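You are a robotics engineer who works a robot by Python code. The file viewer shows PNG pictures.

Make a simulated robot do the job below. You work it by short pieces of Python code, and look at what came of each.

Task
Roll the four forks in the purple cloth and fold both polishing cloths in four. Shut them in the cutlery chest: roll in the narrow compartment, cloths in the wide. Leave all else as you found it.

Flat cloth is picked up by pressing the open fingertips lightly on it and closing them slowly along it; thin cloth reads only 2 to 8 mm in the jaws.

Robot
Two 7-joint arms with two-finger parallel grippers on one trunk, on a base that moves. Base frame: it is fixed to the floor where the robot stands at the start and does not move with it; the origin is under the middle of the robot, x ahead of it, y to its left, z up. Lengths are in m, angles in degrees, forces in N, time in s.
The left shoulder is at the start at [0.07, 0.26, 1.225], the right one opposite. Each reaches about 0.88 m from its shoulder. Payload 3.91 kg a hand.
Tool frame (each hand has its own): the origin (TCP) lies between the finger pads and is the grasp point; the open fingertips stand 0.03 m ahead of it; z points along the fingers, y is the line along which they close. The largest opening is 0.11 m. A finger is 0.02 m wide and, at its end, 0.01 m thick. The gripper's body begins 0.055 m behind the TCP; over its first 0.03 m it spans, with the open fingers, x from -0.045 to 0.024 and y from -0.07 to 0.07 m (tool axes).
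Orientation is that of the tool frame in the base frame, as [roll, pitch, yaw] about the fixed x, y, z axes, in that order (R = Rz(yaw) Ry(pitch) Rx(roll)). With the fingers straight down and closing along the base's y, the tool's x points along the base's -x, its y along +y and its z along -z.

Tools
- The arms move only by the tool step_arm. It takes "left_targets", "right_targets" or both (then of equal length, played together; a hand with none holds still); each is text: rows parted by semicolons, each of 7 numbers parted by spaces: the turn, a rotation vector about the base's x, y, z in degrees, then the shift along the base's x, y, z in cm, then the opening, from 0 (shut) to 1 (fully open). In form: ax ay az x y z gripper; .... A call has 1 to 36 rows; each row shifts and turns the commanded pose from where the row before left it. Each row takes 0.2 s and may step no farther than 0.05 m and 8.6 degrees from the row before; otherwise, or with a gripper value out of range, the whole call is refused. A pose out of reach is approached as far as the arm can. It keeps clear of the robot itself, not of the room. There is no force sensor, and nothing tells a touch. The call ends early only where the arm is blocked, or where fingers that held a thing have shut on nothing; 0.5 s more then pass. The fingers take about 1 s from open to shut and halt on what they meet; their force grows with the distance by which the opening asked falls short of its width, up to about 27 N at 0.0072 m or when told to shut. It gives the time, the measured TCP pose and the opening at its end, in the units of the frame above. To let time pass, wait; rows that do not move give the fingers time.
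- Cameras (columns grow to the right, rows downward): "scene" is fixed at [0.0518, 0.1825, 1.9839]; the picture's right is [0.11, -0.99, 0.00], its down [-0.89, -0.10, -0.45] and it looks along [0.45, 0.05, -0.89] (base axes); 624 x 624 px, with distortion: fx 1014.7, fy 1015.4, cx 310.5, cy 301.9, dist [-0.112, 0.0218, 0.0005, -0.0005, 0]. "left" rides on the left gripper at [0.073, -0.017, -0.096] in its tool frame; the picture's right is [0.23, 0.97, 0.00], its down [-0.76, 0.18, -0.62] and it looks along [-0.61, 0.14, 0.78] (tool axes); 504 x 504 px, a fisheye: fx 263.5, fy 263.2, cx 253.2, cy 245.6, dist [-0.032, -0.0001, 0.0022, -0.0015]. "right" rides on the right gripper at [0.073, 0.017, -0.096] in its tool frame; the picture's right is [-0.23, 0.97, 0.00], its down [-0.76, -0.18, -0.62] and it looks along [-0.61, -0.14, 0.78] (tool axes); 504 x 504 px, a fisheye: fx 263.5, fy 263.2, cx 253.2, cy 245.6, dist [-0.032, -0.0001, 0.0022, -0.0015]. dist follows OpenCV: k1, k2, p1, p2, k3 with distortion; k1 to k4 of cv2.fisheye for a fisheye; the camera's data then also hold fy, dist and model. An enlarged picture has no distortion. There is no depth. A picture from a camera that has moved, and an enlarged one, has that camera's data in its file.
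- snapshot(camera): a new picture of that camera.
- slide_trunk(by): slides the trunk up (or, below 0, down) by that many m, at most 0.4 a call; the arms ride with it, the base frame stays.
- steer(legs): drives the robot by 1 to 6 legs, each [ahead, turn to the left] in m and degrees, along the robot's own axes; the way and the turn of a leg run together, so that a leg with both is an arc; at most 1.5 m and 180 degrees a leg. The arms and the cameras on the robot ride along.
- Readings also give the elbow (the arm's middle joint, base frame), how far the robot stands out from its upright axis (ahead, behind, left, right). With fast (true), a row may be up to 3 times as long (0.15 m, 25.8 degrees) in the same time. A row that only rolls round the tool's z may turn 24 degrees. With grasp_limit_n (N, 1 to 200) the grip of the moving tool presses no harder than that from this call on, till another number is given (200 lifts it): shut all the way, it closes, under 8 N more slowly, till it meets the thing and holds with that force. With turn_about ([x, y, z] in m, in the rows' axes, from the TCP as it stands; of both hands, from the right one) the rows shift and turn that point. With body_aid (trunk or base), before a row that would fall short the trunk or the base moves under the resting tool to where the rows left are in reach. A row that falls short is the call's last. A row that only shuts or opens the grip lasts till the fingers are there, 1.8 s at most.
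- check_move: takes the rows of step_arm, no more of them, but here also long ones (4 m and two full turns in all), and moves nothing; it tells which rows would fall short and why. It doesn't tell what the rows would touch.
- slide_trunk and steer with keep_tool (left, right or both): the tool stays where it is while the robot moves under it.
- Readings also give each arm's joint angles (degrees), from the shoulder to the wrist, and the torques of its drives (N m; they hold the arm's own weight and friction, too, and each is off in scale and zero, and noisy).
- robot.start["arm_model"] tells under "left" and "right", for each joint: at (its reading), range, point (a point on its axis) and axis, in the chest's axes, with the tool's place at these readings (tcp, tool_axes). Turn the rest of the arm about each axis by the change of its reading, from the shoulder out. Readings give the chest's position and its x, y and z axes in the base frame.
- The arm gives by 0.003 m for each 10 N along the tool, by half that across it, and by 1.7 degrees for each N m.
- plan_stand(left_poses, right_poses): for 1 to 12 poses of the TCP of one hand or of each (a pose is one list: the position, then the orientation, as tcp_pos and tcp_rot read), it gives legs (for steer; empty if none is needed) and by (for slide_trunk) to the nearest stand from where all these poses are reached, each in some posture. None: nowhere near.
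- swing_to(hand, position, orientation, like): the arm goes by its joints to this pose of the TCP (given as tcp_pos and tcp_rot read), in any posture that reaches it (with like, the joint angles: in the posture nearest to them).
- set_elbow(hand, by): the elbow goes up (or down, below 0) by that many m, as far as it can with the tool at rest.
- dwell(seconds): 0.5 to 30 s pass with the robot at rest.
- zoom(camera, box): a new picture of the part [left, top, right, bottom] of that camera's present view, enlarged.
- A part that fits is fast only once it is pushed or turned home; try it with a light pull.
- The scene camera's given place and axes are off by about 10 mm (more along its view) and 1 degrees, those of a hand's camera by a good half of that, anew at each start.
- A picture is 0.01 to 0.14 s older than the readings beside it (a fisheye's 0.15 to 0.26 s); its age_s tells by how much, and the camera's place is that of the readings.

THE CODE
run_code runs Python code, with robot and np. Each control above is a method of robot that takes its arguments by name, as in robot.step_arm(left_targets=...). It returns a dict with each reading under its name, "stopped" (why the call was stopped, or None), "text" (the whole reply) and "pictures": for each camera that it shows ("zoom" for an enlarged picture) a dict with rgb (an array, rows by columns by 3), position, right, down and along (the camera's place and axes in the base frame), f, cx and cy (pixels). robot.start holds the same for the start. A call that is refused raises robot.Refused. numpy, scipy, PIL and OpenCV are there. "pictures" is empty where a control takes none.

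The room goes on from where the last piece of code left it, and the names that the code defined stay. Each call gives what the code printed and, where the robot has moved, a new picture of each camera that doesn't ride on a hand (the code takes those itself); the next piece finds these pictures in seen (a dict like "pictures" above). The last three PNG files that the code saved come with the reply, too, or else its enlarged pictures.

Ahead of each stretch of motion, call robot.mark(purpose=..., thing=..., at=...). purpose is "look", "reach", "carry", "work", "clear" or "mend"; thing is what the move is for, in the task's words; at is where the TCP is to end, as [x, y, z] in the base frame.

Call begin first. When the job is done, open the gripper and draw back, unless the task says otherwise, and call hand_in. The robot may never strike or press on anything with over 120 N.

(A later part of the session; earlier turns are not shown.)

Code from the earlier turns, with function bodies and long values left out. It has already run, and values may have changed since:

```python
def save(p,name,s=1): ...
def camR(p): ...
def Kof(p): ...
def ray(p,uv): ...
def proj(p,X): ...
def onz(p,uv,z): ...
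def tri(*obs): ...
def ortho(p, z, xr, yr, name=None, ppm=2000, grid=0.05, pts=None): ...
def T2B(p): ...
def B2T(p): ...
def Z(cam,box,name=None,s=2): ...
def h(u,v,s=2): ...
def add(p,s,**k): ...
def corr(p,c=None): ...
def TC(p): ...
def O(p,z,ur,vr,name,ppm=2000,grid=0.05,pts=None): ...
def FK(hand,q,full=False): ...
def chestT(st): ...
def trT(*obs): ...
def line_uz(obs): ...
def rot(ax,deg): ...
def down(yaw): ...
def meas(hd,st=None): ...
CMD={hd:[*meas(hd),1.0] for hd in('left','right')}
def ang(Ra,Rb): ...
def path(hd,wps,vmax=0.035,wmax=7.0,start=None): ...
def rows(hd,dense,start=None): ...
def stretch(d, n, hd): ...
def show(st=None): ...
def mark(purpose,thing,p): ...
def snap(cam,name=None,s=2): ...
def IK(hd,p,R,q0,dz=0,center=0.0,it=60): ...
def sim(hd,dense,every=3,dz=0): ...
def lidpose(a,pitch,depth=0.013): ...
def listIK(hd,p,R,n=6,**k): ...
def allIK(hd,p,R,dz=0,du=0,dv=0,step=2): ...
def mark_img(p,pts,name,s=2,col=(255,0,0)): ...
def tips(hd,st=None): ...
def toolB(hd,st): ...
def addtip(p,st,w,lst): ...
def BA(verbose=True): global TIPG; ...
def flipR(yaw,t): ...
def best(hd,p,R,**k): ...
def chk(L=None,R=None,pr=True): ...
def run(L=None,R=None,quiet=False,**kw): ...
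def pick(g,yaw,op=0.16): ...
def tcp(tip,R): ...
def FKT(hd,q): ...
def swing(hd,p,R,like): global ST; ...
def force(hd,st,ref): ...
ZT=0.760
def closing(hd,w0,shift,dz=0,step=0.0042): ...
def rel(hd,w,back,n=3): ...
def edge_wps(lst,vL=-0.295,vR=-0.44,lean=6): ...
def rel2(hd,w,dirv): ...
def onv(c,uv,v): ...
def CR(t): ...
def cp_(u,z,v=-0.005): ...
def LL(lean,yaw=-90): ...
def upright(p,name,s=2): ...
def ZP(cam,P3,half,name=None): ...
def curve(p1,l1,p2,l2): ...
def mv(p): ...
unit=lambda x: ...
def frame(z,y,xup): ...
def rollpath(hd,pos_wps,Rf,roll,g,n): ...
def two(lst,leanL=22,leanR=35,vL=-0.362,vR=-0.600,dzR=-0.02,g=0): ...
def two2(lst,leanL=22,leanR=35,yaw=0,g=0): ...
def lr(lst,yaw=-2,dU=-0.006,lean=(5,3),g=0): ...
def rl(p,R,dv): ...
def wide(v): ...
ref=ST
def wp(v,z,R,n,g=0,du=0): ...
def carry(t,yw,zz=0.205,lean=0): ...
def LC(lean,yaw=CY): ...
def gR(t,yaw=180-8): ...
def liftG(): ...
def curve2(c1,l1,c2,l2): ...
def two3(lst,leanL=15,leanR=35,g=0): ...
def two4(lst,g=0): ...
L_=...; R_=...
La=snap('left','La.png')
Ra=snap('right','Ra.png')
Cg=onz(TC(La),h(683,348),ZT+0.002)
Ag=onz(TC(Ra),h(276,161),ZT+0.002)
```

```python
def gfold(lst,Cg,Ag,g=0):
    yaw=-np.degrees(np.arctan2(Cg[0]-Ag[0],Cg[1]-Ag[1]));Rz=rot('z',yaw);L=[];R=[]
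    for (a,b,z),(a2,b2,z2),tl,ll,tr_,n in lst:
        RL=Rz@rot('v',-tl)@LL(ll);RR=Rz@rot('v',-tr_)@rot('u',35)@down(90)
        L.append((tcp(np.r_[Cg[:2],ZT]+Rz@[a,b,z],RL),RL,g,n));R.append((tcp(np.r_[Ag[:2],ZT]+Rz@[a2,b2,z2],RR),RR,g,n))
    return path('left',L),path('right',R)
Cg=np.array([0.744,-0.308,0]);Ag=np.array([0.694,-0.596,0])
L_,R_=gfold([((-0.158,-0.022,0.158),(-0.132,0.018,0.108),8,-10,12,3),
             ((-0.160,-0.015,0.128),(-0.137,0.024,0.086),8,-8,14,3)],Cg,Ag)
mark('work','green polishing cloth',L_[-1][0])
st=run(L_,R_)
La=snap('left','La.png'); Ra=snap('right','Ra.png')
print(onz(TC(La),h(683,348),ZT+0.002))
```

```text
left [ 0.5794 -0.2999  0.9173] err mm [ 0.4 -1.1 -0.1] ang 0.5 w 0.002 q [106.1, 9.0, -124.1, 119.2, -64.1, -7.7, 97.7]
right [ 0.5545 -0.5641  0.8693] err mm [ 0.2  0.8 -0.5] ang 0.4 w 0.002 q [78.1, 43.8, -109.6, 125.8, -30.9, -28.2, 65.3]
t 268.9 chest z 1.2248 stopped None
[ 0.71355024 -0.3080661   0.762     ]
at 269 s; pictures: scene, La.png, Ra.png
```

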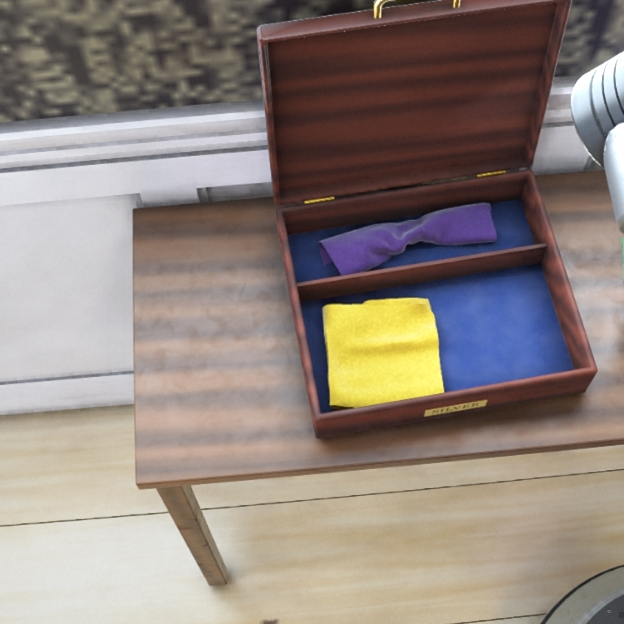

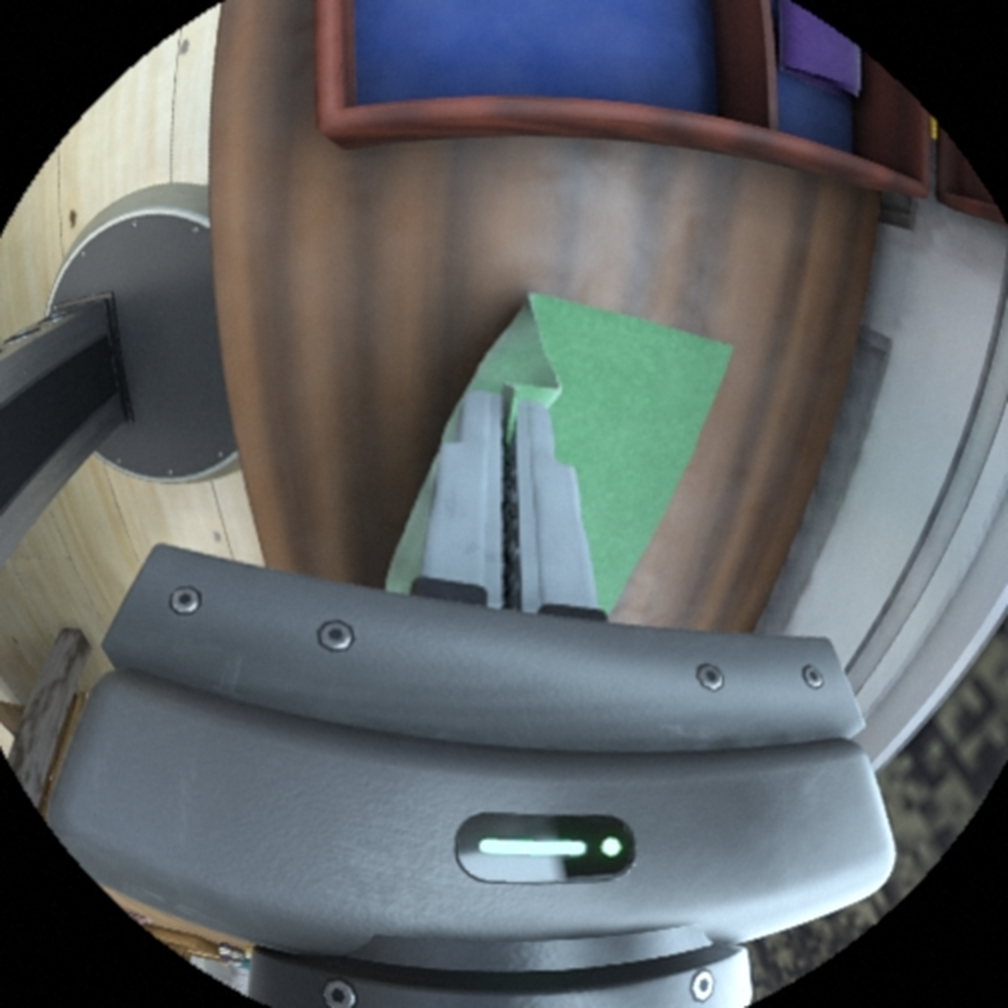

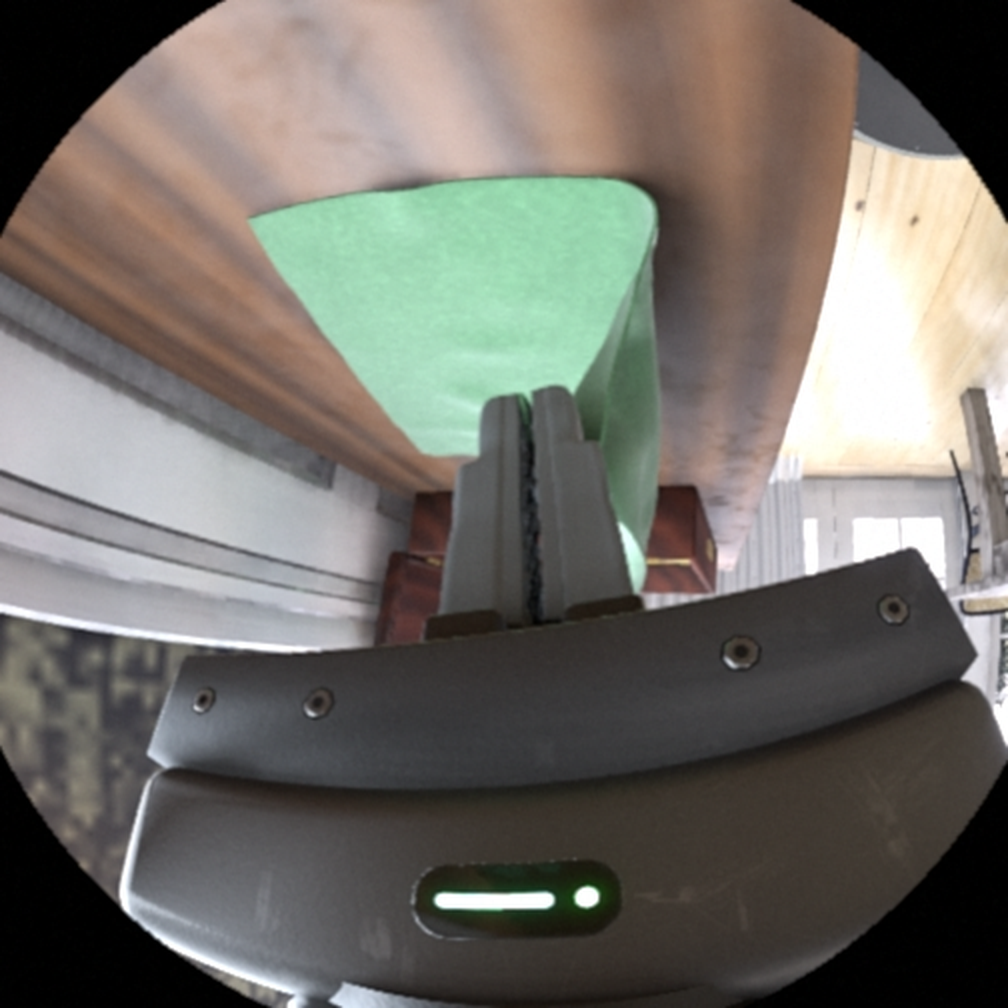

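```python
Cg=onz(TC(La),h(734,347),ZT+0.002);Ag=onz(TC(Ra),h(248,219),ZT+0.002);print(Cg,onz(TC(Ra),h(424,454),ZT+0.002),Ag,np.linalg.norm(Cg-Ag),np.degrees(np.arctan2(Cg[0]-Ag[0],Cg[1]-Ag[1])))
print([onz(TC(La),h(*x),ZT+0.002).round(3) for x in [(640,320),(570,302),(532,293)]],[onz(TC(Ra),h(*x),ZT+0.002).round(3) for x in [(400,190),(500,178),(600,177),(640,186)]])
Z1=Z('left',[195,130,335,270],'Z1.png')
O(La,ZT+0.002,(0.52,0.78),(-0.50,-0.24),'OL.png',3500,0.02)
```

```text
[ 0.75003308 -0.30494669  0.762     ] [ 0.75072952 -0.30483529  0.762     ] [ 0.6792827  -0.58813795  0.762     ] 0.2918953608502676 14.027209346207659
[array([ 0.683, -0.293,  0.762]), array([ 0.642, -0.285,  0.762]), array([ 0.622, -0.281,  0.762])] [array([ 0.612, -0.574,  0.762]), array([ 0.576, -0.568,  0.762]), array([ 0.543, -0.561,  0.762]), array([ 0.531, -0.555,  0.762])]
at 269 s; pictures: Z1.png, OL.png
```

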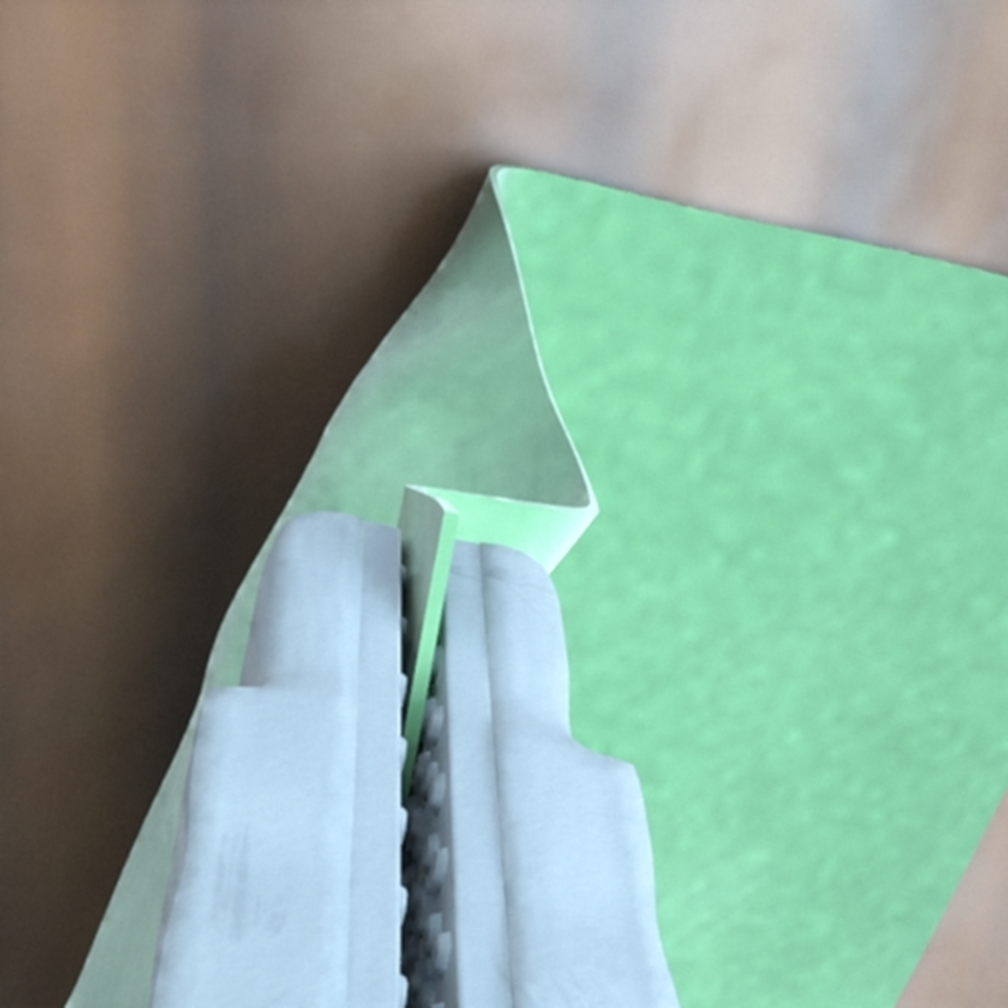

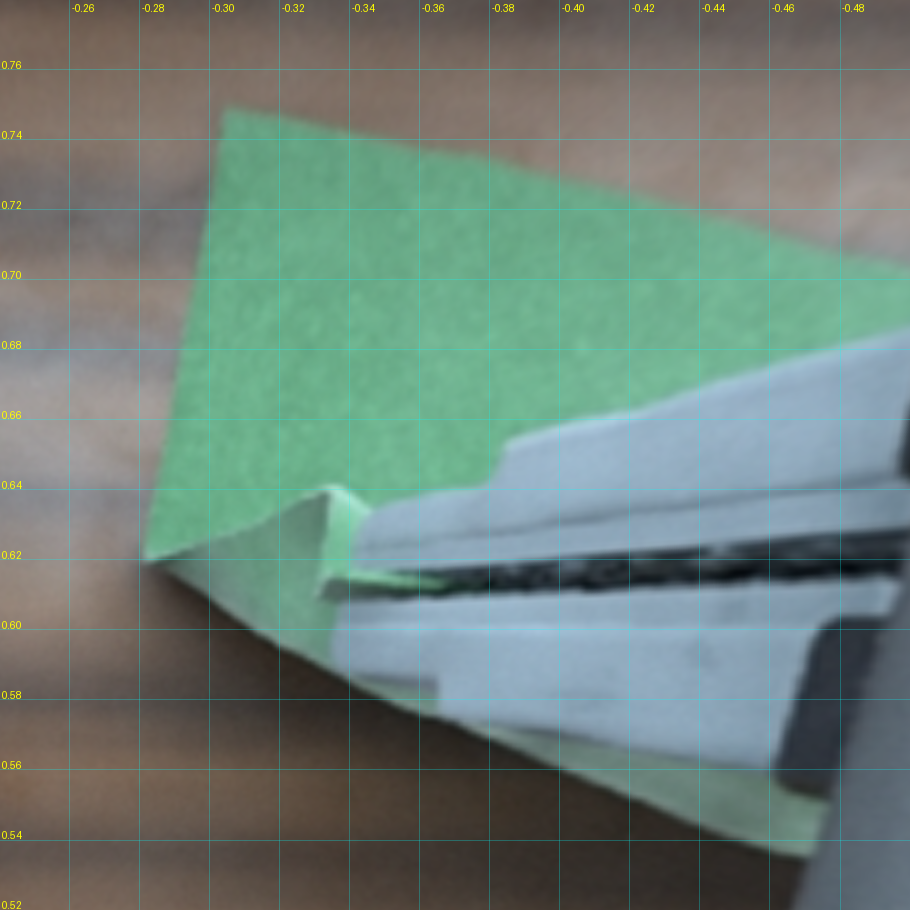

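```python
def gfold(lst,Cg,Ag,g=0):
    yaw=-np.degrees(np.arctan2(Cg[0]-Ag[0],Cg[1]-Ag[1]));Rz=rot('z',yaw);L=[];R=[]
    for (a,b,z),(a2,b2,z2),tl,ll,tr_,lr_,n in lst:
        RL=Rz@rot('v',-tl)@LL(ll);RR=Rz@rot('v',-tr_)@rot('u',lr_)@down(90)
        L.append((tcp(np.r_[Cg[:2],ZT]+Rz@[a,b,z],RL),RL,g,n));R.append((tcp(np.r_[Ag[:2],ZT]+Rz@[a2,b2,z2],RR),RR,g,n))
    return path('left',L),path('right',R)
L_,R_=gfold([((-0.170,-0.010,0.121),(-0.128,0.028,0.090),-20,-3,12,45,6)],Cg,Ag)
mark('work','green polishing cloth',L_[-1][0])
st=run(L_,R_)
La=snap('left','La.png'); Ra=snap('right','Ra.png');Z1=Z('left',[150,110,350,300],'Z1.png')
```

```text
left [ 0.5921 -0.2792  0.9089] err mm [-0.1 -1.7 -0.3] ang 0.5 w 0.002 q [102.5, 10.6, -126.0, 95.9, -65.4, 26.3, 67.8]
right [ 0.5529 -0.5494  0.8707] err mm [ 0.4  0.1 -0. ] ang 0.5 w 0.002 q [71.1, 46.9, -106.7, 125.0, -19.9, -25.6, 58.4]
t 270.5 chest z 1.2248 stopped None
at 271 s; pictures: scene, La.png, Ra.png, Z1.png
```

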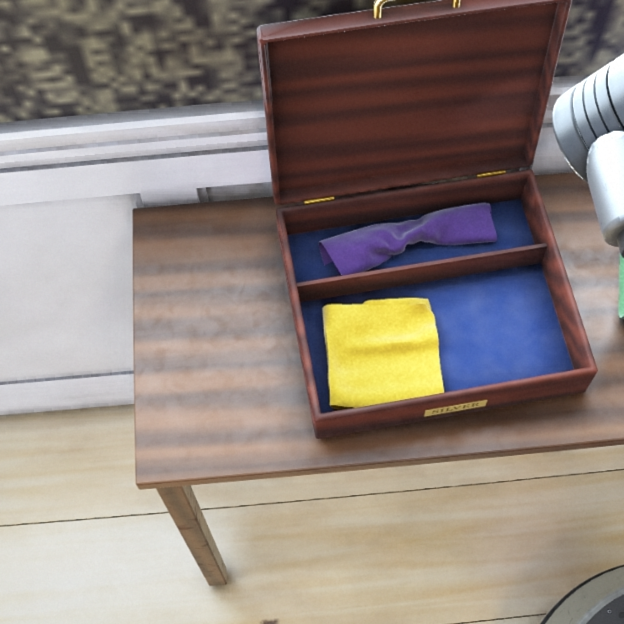

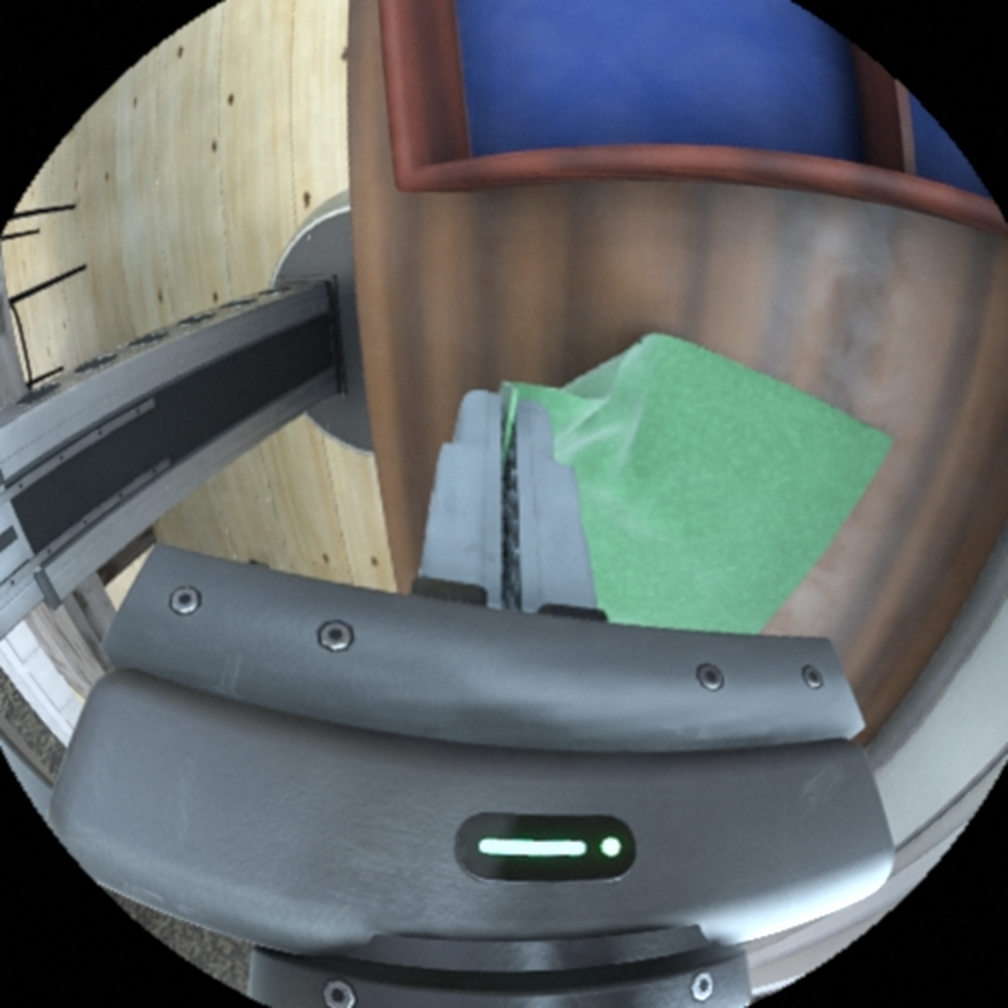

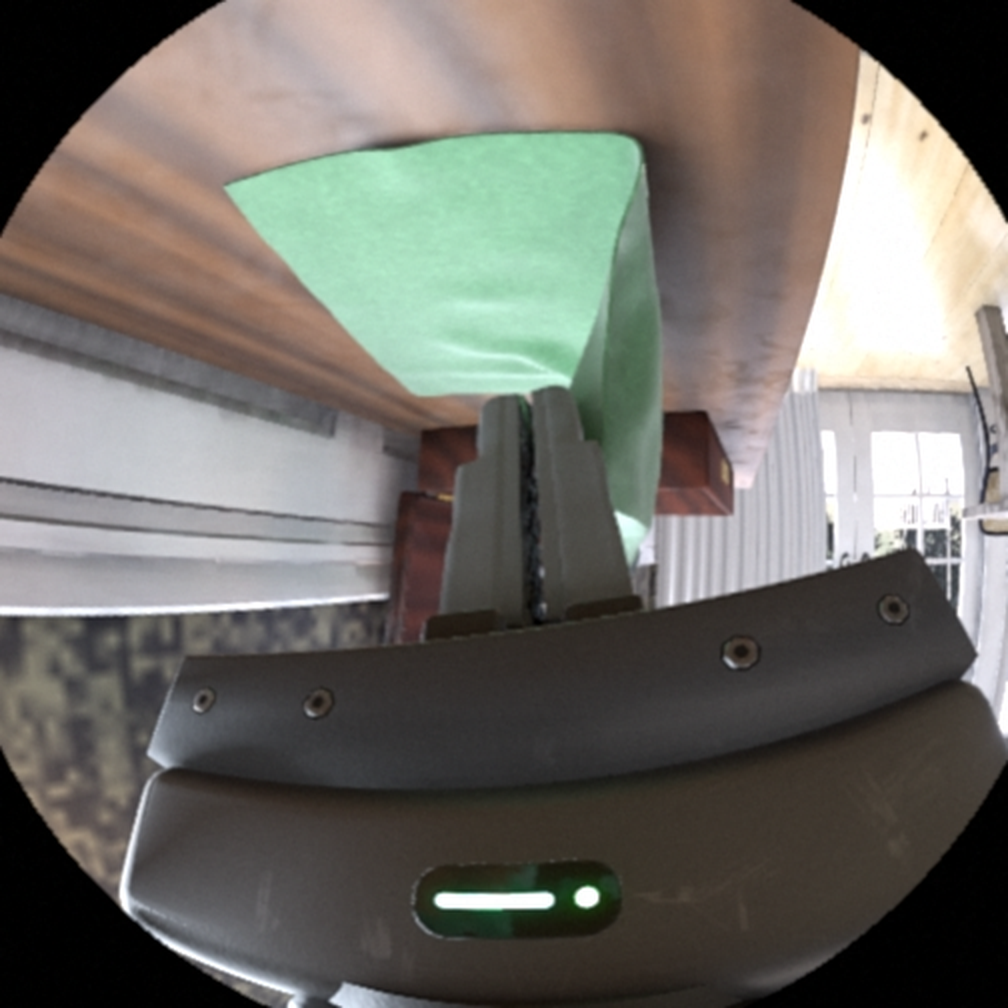

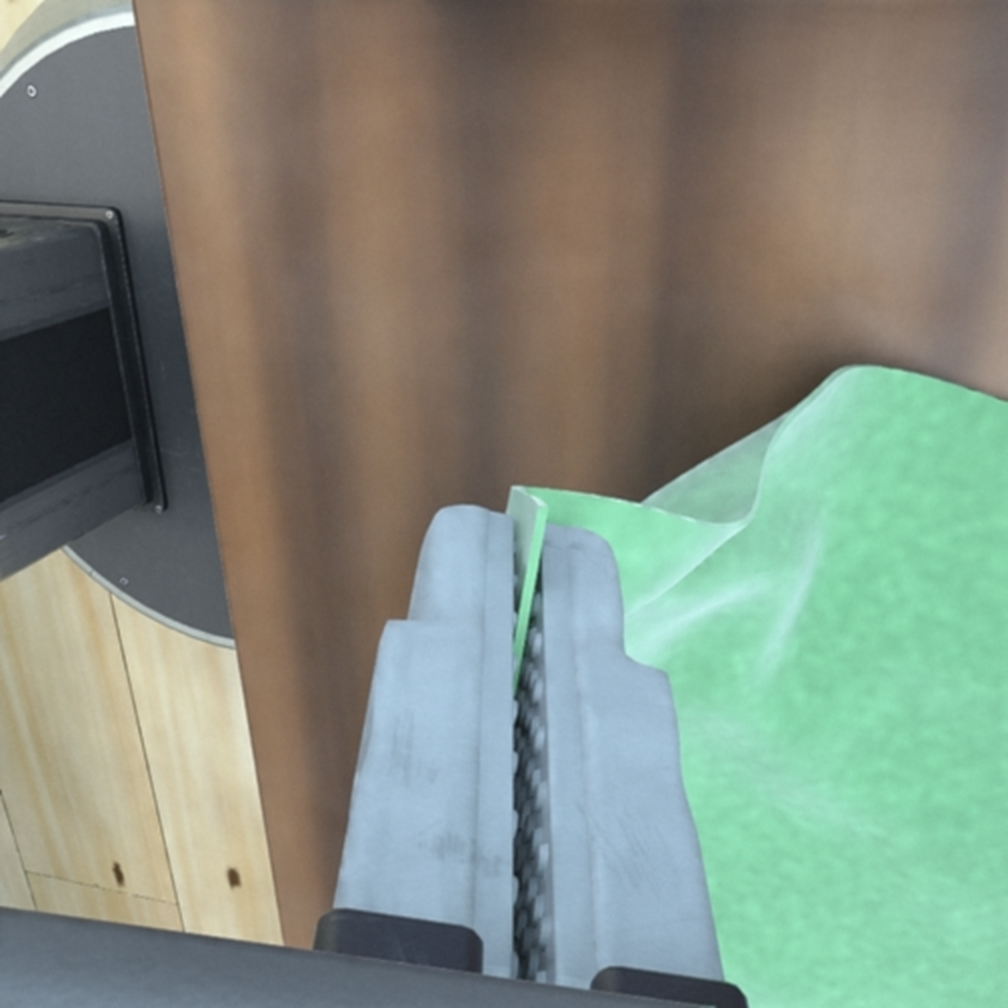

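```python
Cg=onz(TC(La),h(893,438),ZT+0.002);Ag=onz(TC(Ra),h(223,186),ZT+0.002);print(Cg,onz(TC(Ra),h(415,394),ZT+0.002),Ag,np.linalg.norm(Cg-Ag),np.degrees(np.arctan2(Cg[0]-Ag[0],Cg[1]-Ag[1])))
print([onz(TC(La),h(*x),ZT+0.002).round(3) for x in [(800,395),(700,346),(655,332)]],[onz(TC(Ra),h(*x),ZT+0.002).round(3) for x in [(400,145),(500,132),(600,131),(635,138)]])
Z2=Z('right',[190,130,350,290],'Z2.png')
O(La,ZT+0.002,(0.52,0.78),(-0.50,-0.24),'OL.png',3500,0.02)
print(force('left',st,ref),force('right',st,ref))
```

```text
[ 0.75596929 -0.30398154  0.762     ] [ 0.75594581 -0.30850061  0.762     ] [ 0.66647548 -0.58288045  0.762     ] 0.29290568974979153 17.790533139275603
[array([ 0.697, -0.291,  0.762]), array([ 0.643, -0.275,  0.762]), array([ 0.62 , -0.271,  0.762])] [array([ 0.598, -0.563,  0.762]), array([ 0.566, -0.556,  0.762]), array([ 0.537, -0.547,  0.762]), array([ 0.527, -0.541,  0.762])]
[-0.3 -2.5 -0.6] [11.5  9.4 -5.2]
at 271 s; pictures: Z2.png, OL.png
```

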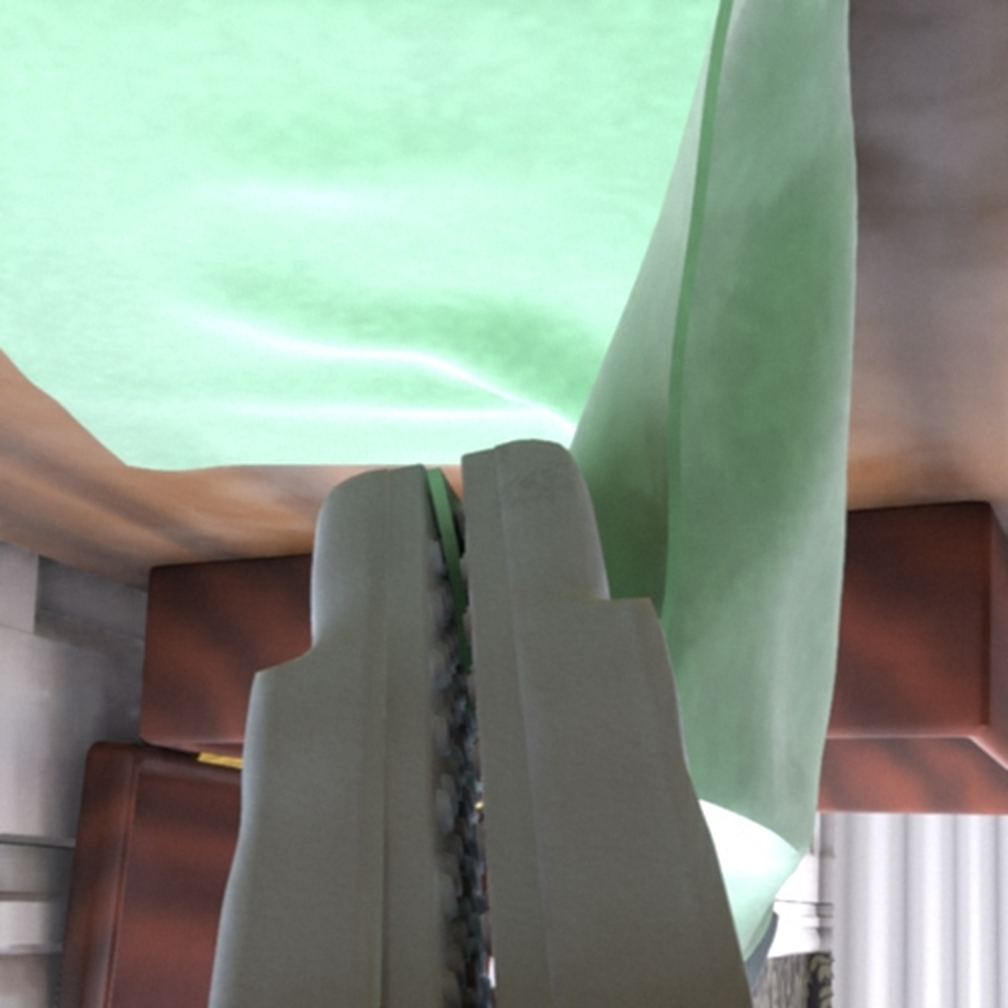

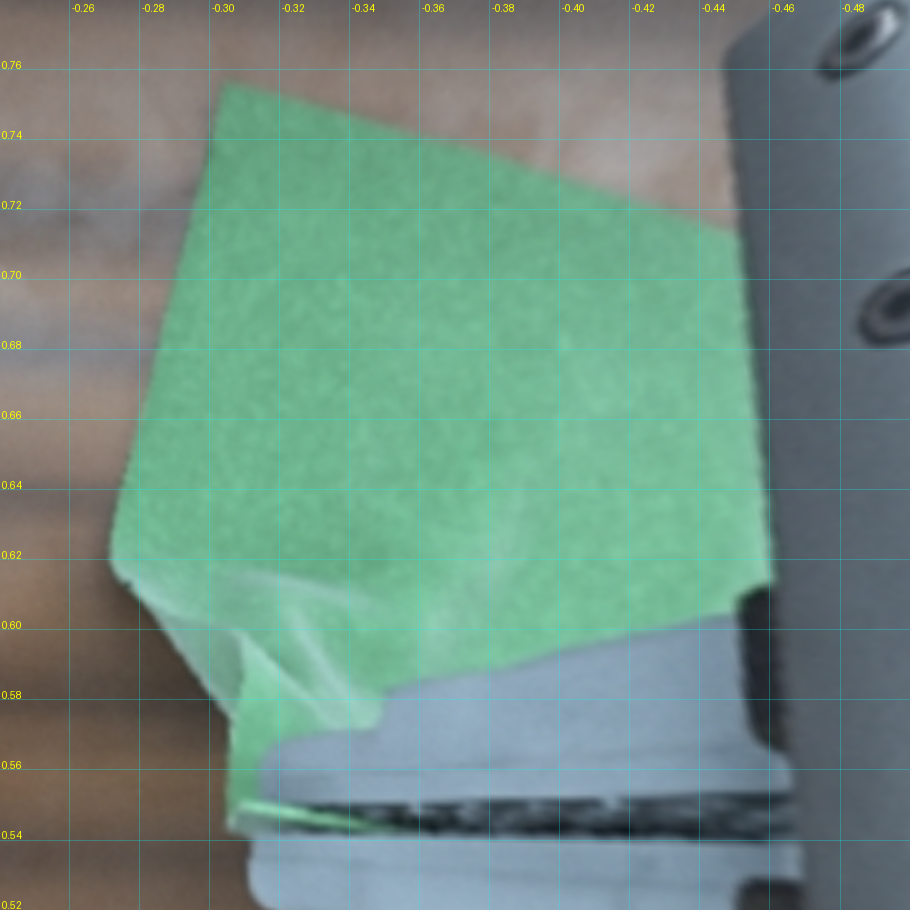

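```python
print(Cg,Ag,CMD['left'][0],CMD['right'][0])
L_,R_=gfold([((-0.135,-0.018,0.130),(-0.112,0.020,0.089),-20,-2,12,43,2),
             ((-0.088,-0.014,0.119),(-0.090,0.022,0.073),-16,0,14,40,2),
             ((-0.049,-0.013,0.091),(-0.075,0.025,0.055),-9,2,16,38,2),
             ((-0.026,-0.013,0.056),(-0.065,0.026,0.036),-3,3,18,35,2),
             ((-0.020,-0.013,0.032),(-0.062,0.026,0.022),0,3,18,35,2)],Cg,Ag)
tl=np.array([p+R[:,2]*0.03 for p,R,g in L_]);tr_=np.array([p+R[:,2]*0.03 for p,R,g in R_])
print(np.linalg.norm(tl-tr_,axis=1).round(3))
mark('work','green polishing cloth',L_[-1][0])
st=run(L_,R_)
La=snap('left','La.png'); Ra=snap('right','Ra.png')
```

```text
[ 0.75596929 -0.30398154  0.762     ] [ 0.66647548 -0.58288045  0.762     ] [ 0.59223896 -0.27745029  0.90915214] [ 0.55246562 -0.54945953  0.87074964]
[0.259 0.259 0.26  0.261 0.26  0.259 0.258 0.258 0.257 0.258]
left [ 0.733  -0.3095  0.8217] err mm [-0.4 -0.7 -0.3] ang 0.4 w 0.002 q [89.4, 6.9, -125.3, 65.6, -54.6, 15.2, 46.7]
right [ 0.6026 -0.5524  0.8053] err mm [-0.3  0.8 -0.1] ang 0.7 w 0.002 q [69.2, 38.2, -109.3, 112.9, -21.4, -33.9, 58.8]
t 273.0 chest z 1.2251 stopped None
at 273 s; pictures: scene, La.png, Ra.png
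```

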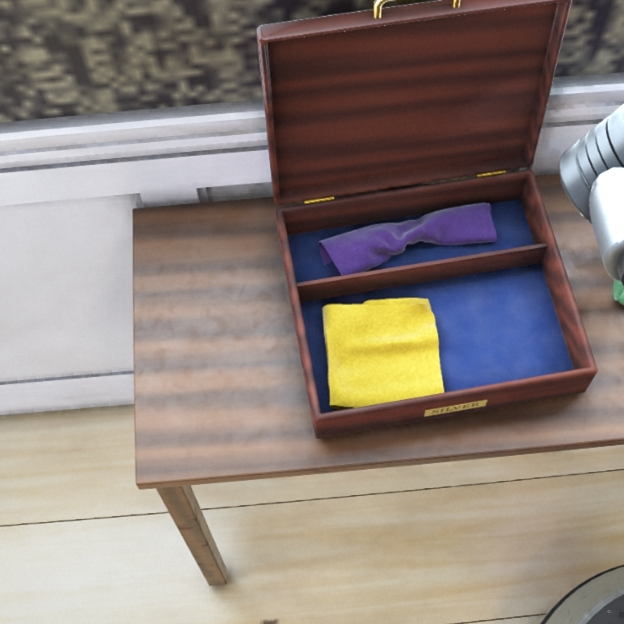

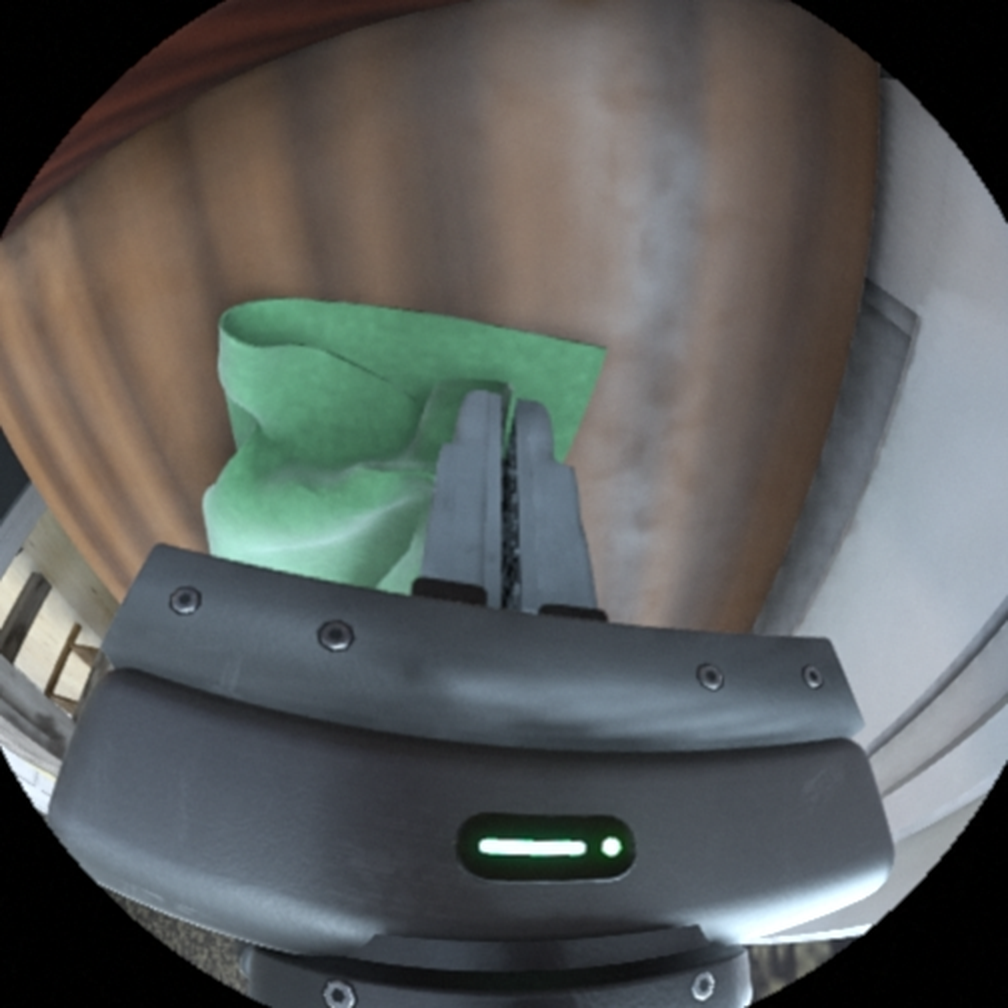

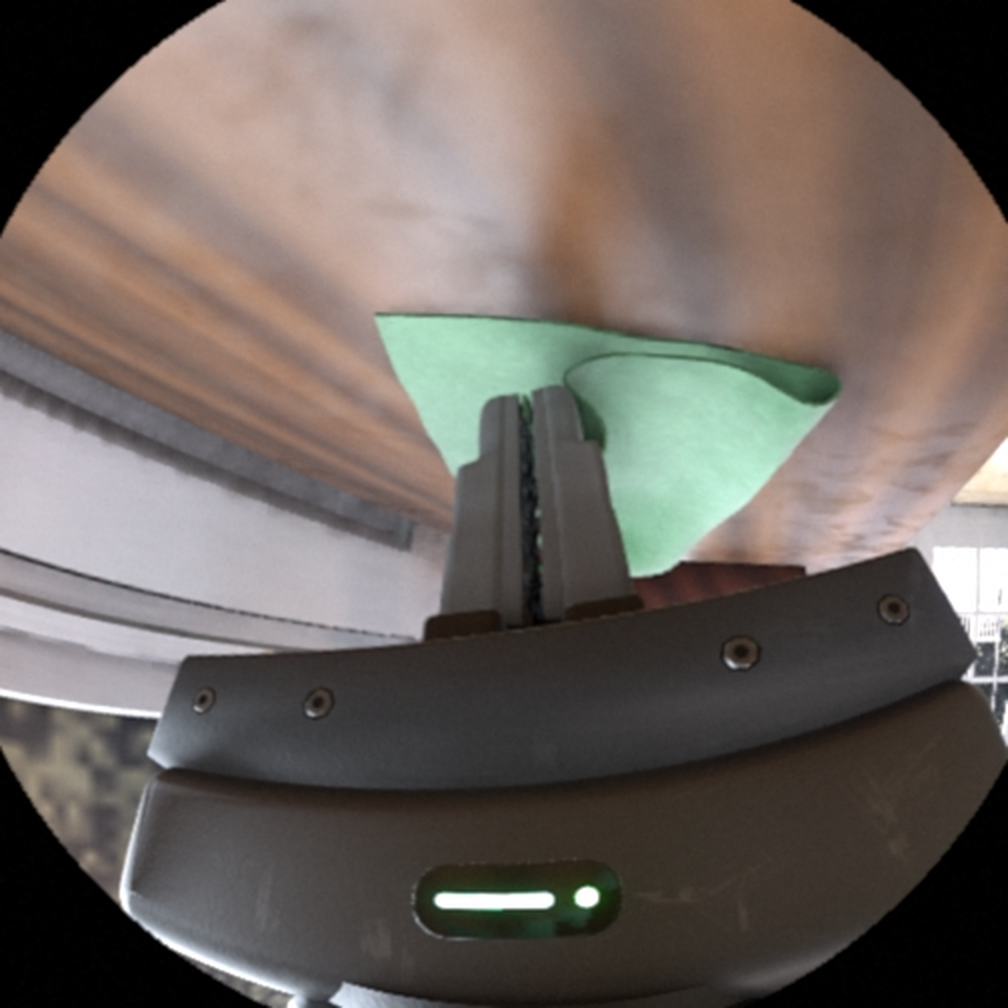

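```python
Z1=Z('left',[90,135,300,305],'Z1.png');Z2=Z('right',[230,140,430,300],'Z2.png')
O(La,ZT+0.004,(0.54,0.80),(-0.48,-0.22),'OL.png',3500,0.02)
Cg=onz(TC(La),h(606,349),ZT+0.002);Ag=onz(TC(Ra),h(374,315),ZT+0.002);print(Cg,Ag,np.linalg.norm(Cg-Ag),np.degrees(np.arctan2(Cg[0]-Ag[0],Cg[1]-Ag[1])))
print(onz(TC(La),h(219,328),ZT+0.008),onz(TC(Ra),h(841,387),ZT+0.007))
```

```text
[ 0.7676171  -0.30386762  0.762     ] [ 0.65133591 -0.57359355  0.762     ] 0.29372333086350344 23.32129260935897
[ 0.64018589 -0.27569739  0.768     ] [ 0.53093642 -0.52676681  0.767     ]
at 273 s; pictures: Z1.png, Z2.png, OL.png
```

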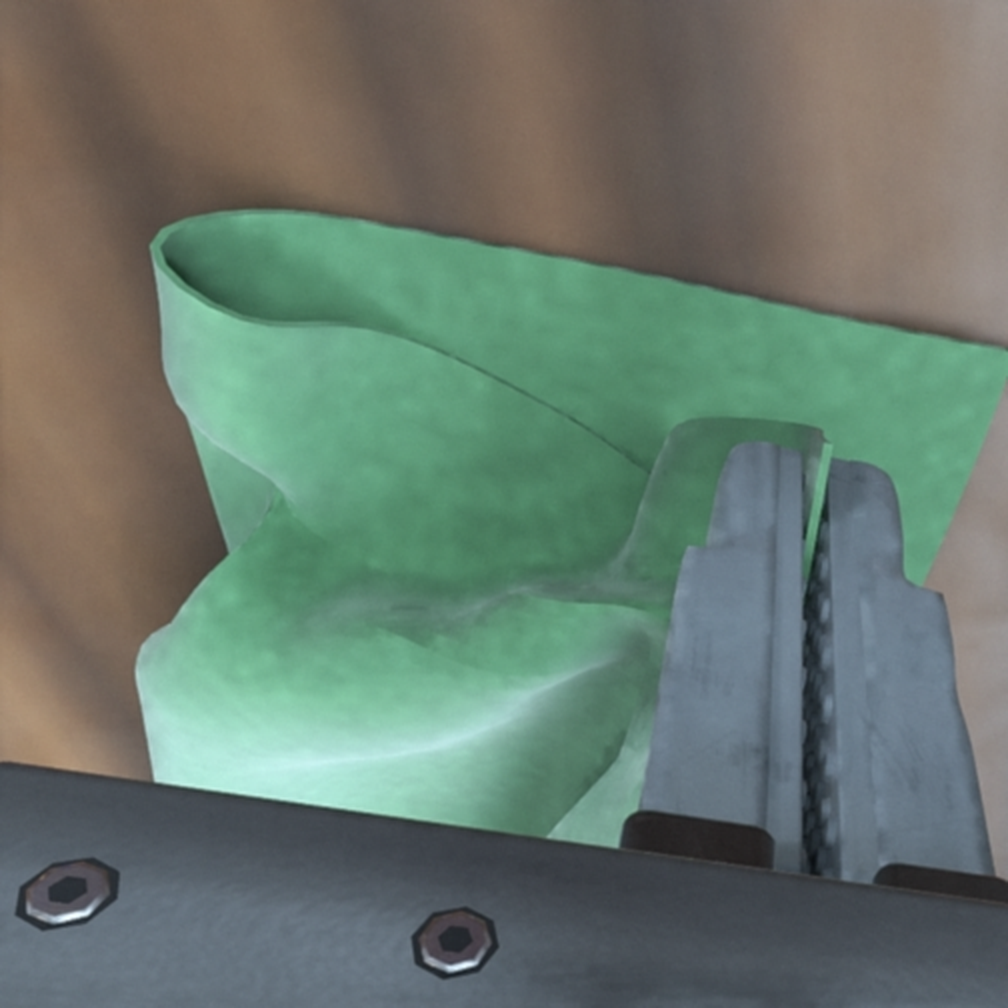

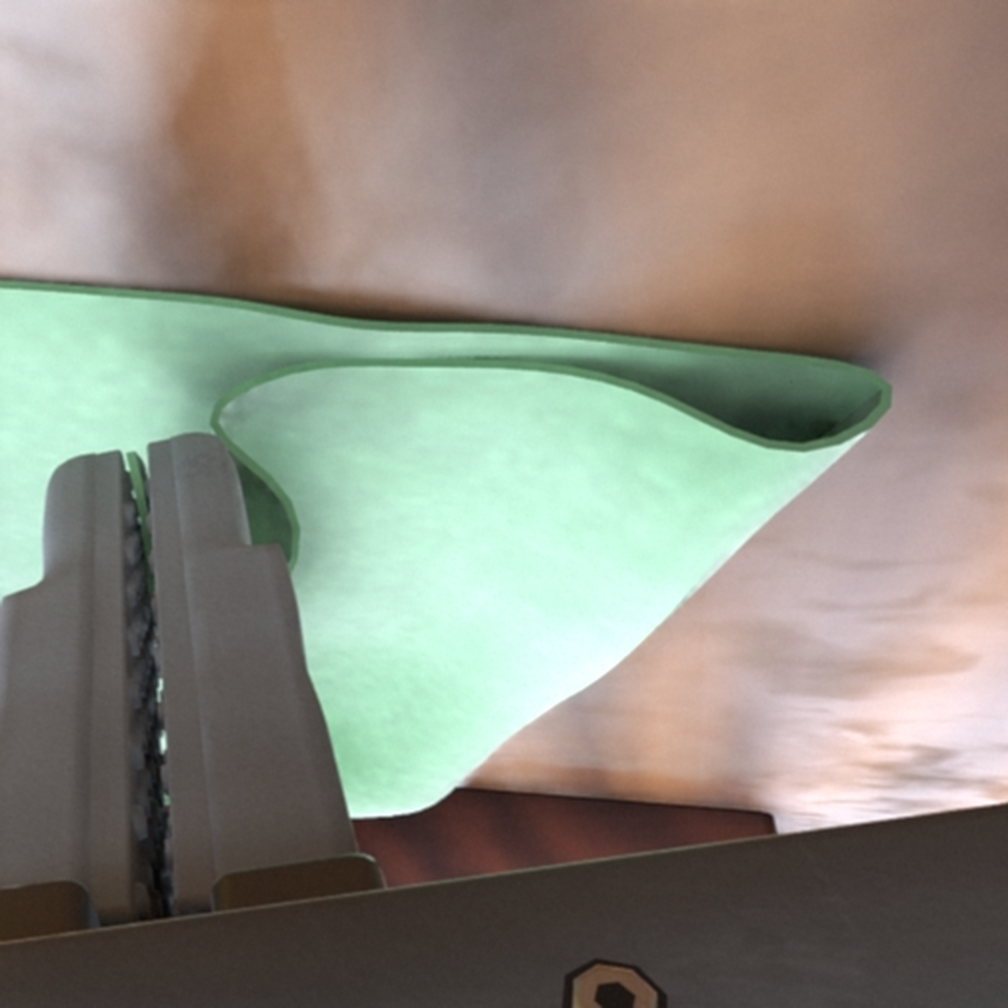

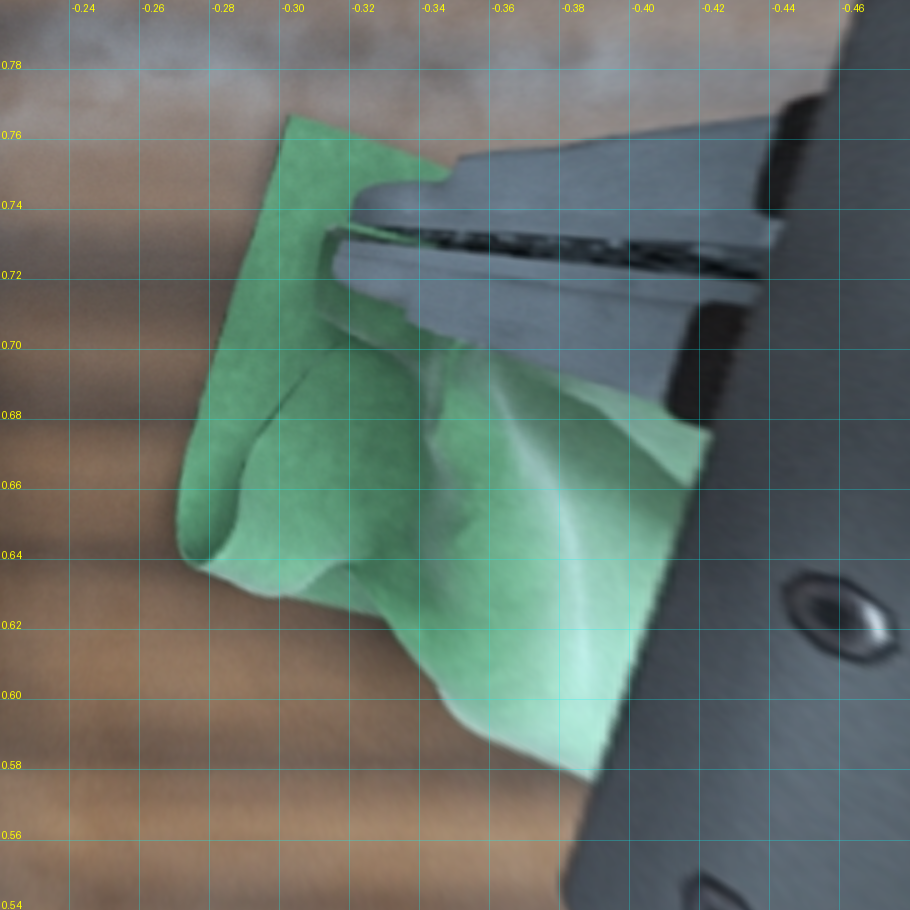

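```python
Rz=rot('z',-21);e1=Rz[:,0];e2=Rz[:,1]
RL=rot('z',-19)@rot('v',-2)@LL(3);RR=Rz@rot('v',-18)@rot('u',35)@down(90)
tl=np.array([0.769,-0.316,ZT+0.020]);tr_=np.array([0.635,-0.535,ZT+0.016])
print(np.linalg.norm(tl-tr_))
L_=path('left',[(tcp(tl,RL),RL,0,4)]);R_=path('right',[(tcp(tr_,RR),RR,0,4)])
mark('mend','green polishing cloth',tcp(tl,RL))
st=run(L_,R_)
La=snap('left','La.png'); Ra=snap('right','Ra.png')
```

```text
0.2567742198897701
left [ 0.7682 -0.3152  0.8101] err mm [-0.3 -1.   0.2] ang 0.4 w 0.002 q [85.9, 2.8, -125.3, 51.9, -54.7, 18.3, 38.6]
right [ 0.6217 -0.5476  0.7995] err mm [-0.   0.7  0.1] ang 0.5 w 0.002 q [68.5, 36.1, -108.2, 109.4, -21.7, -34.6, 61.1]
t 274.4 chest z 1.2251 stopped None
at 274 s; pictures: scene, La.png, Ra.png
```

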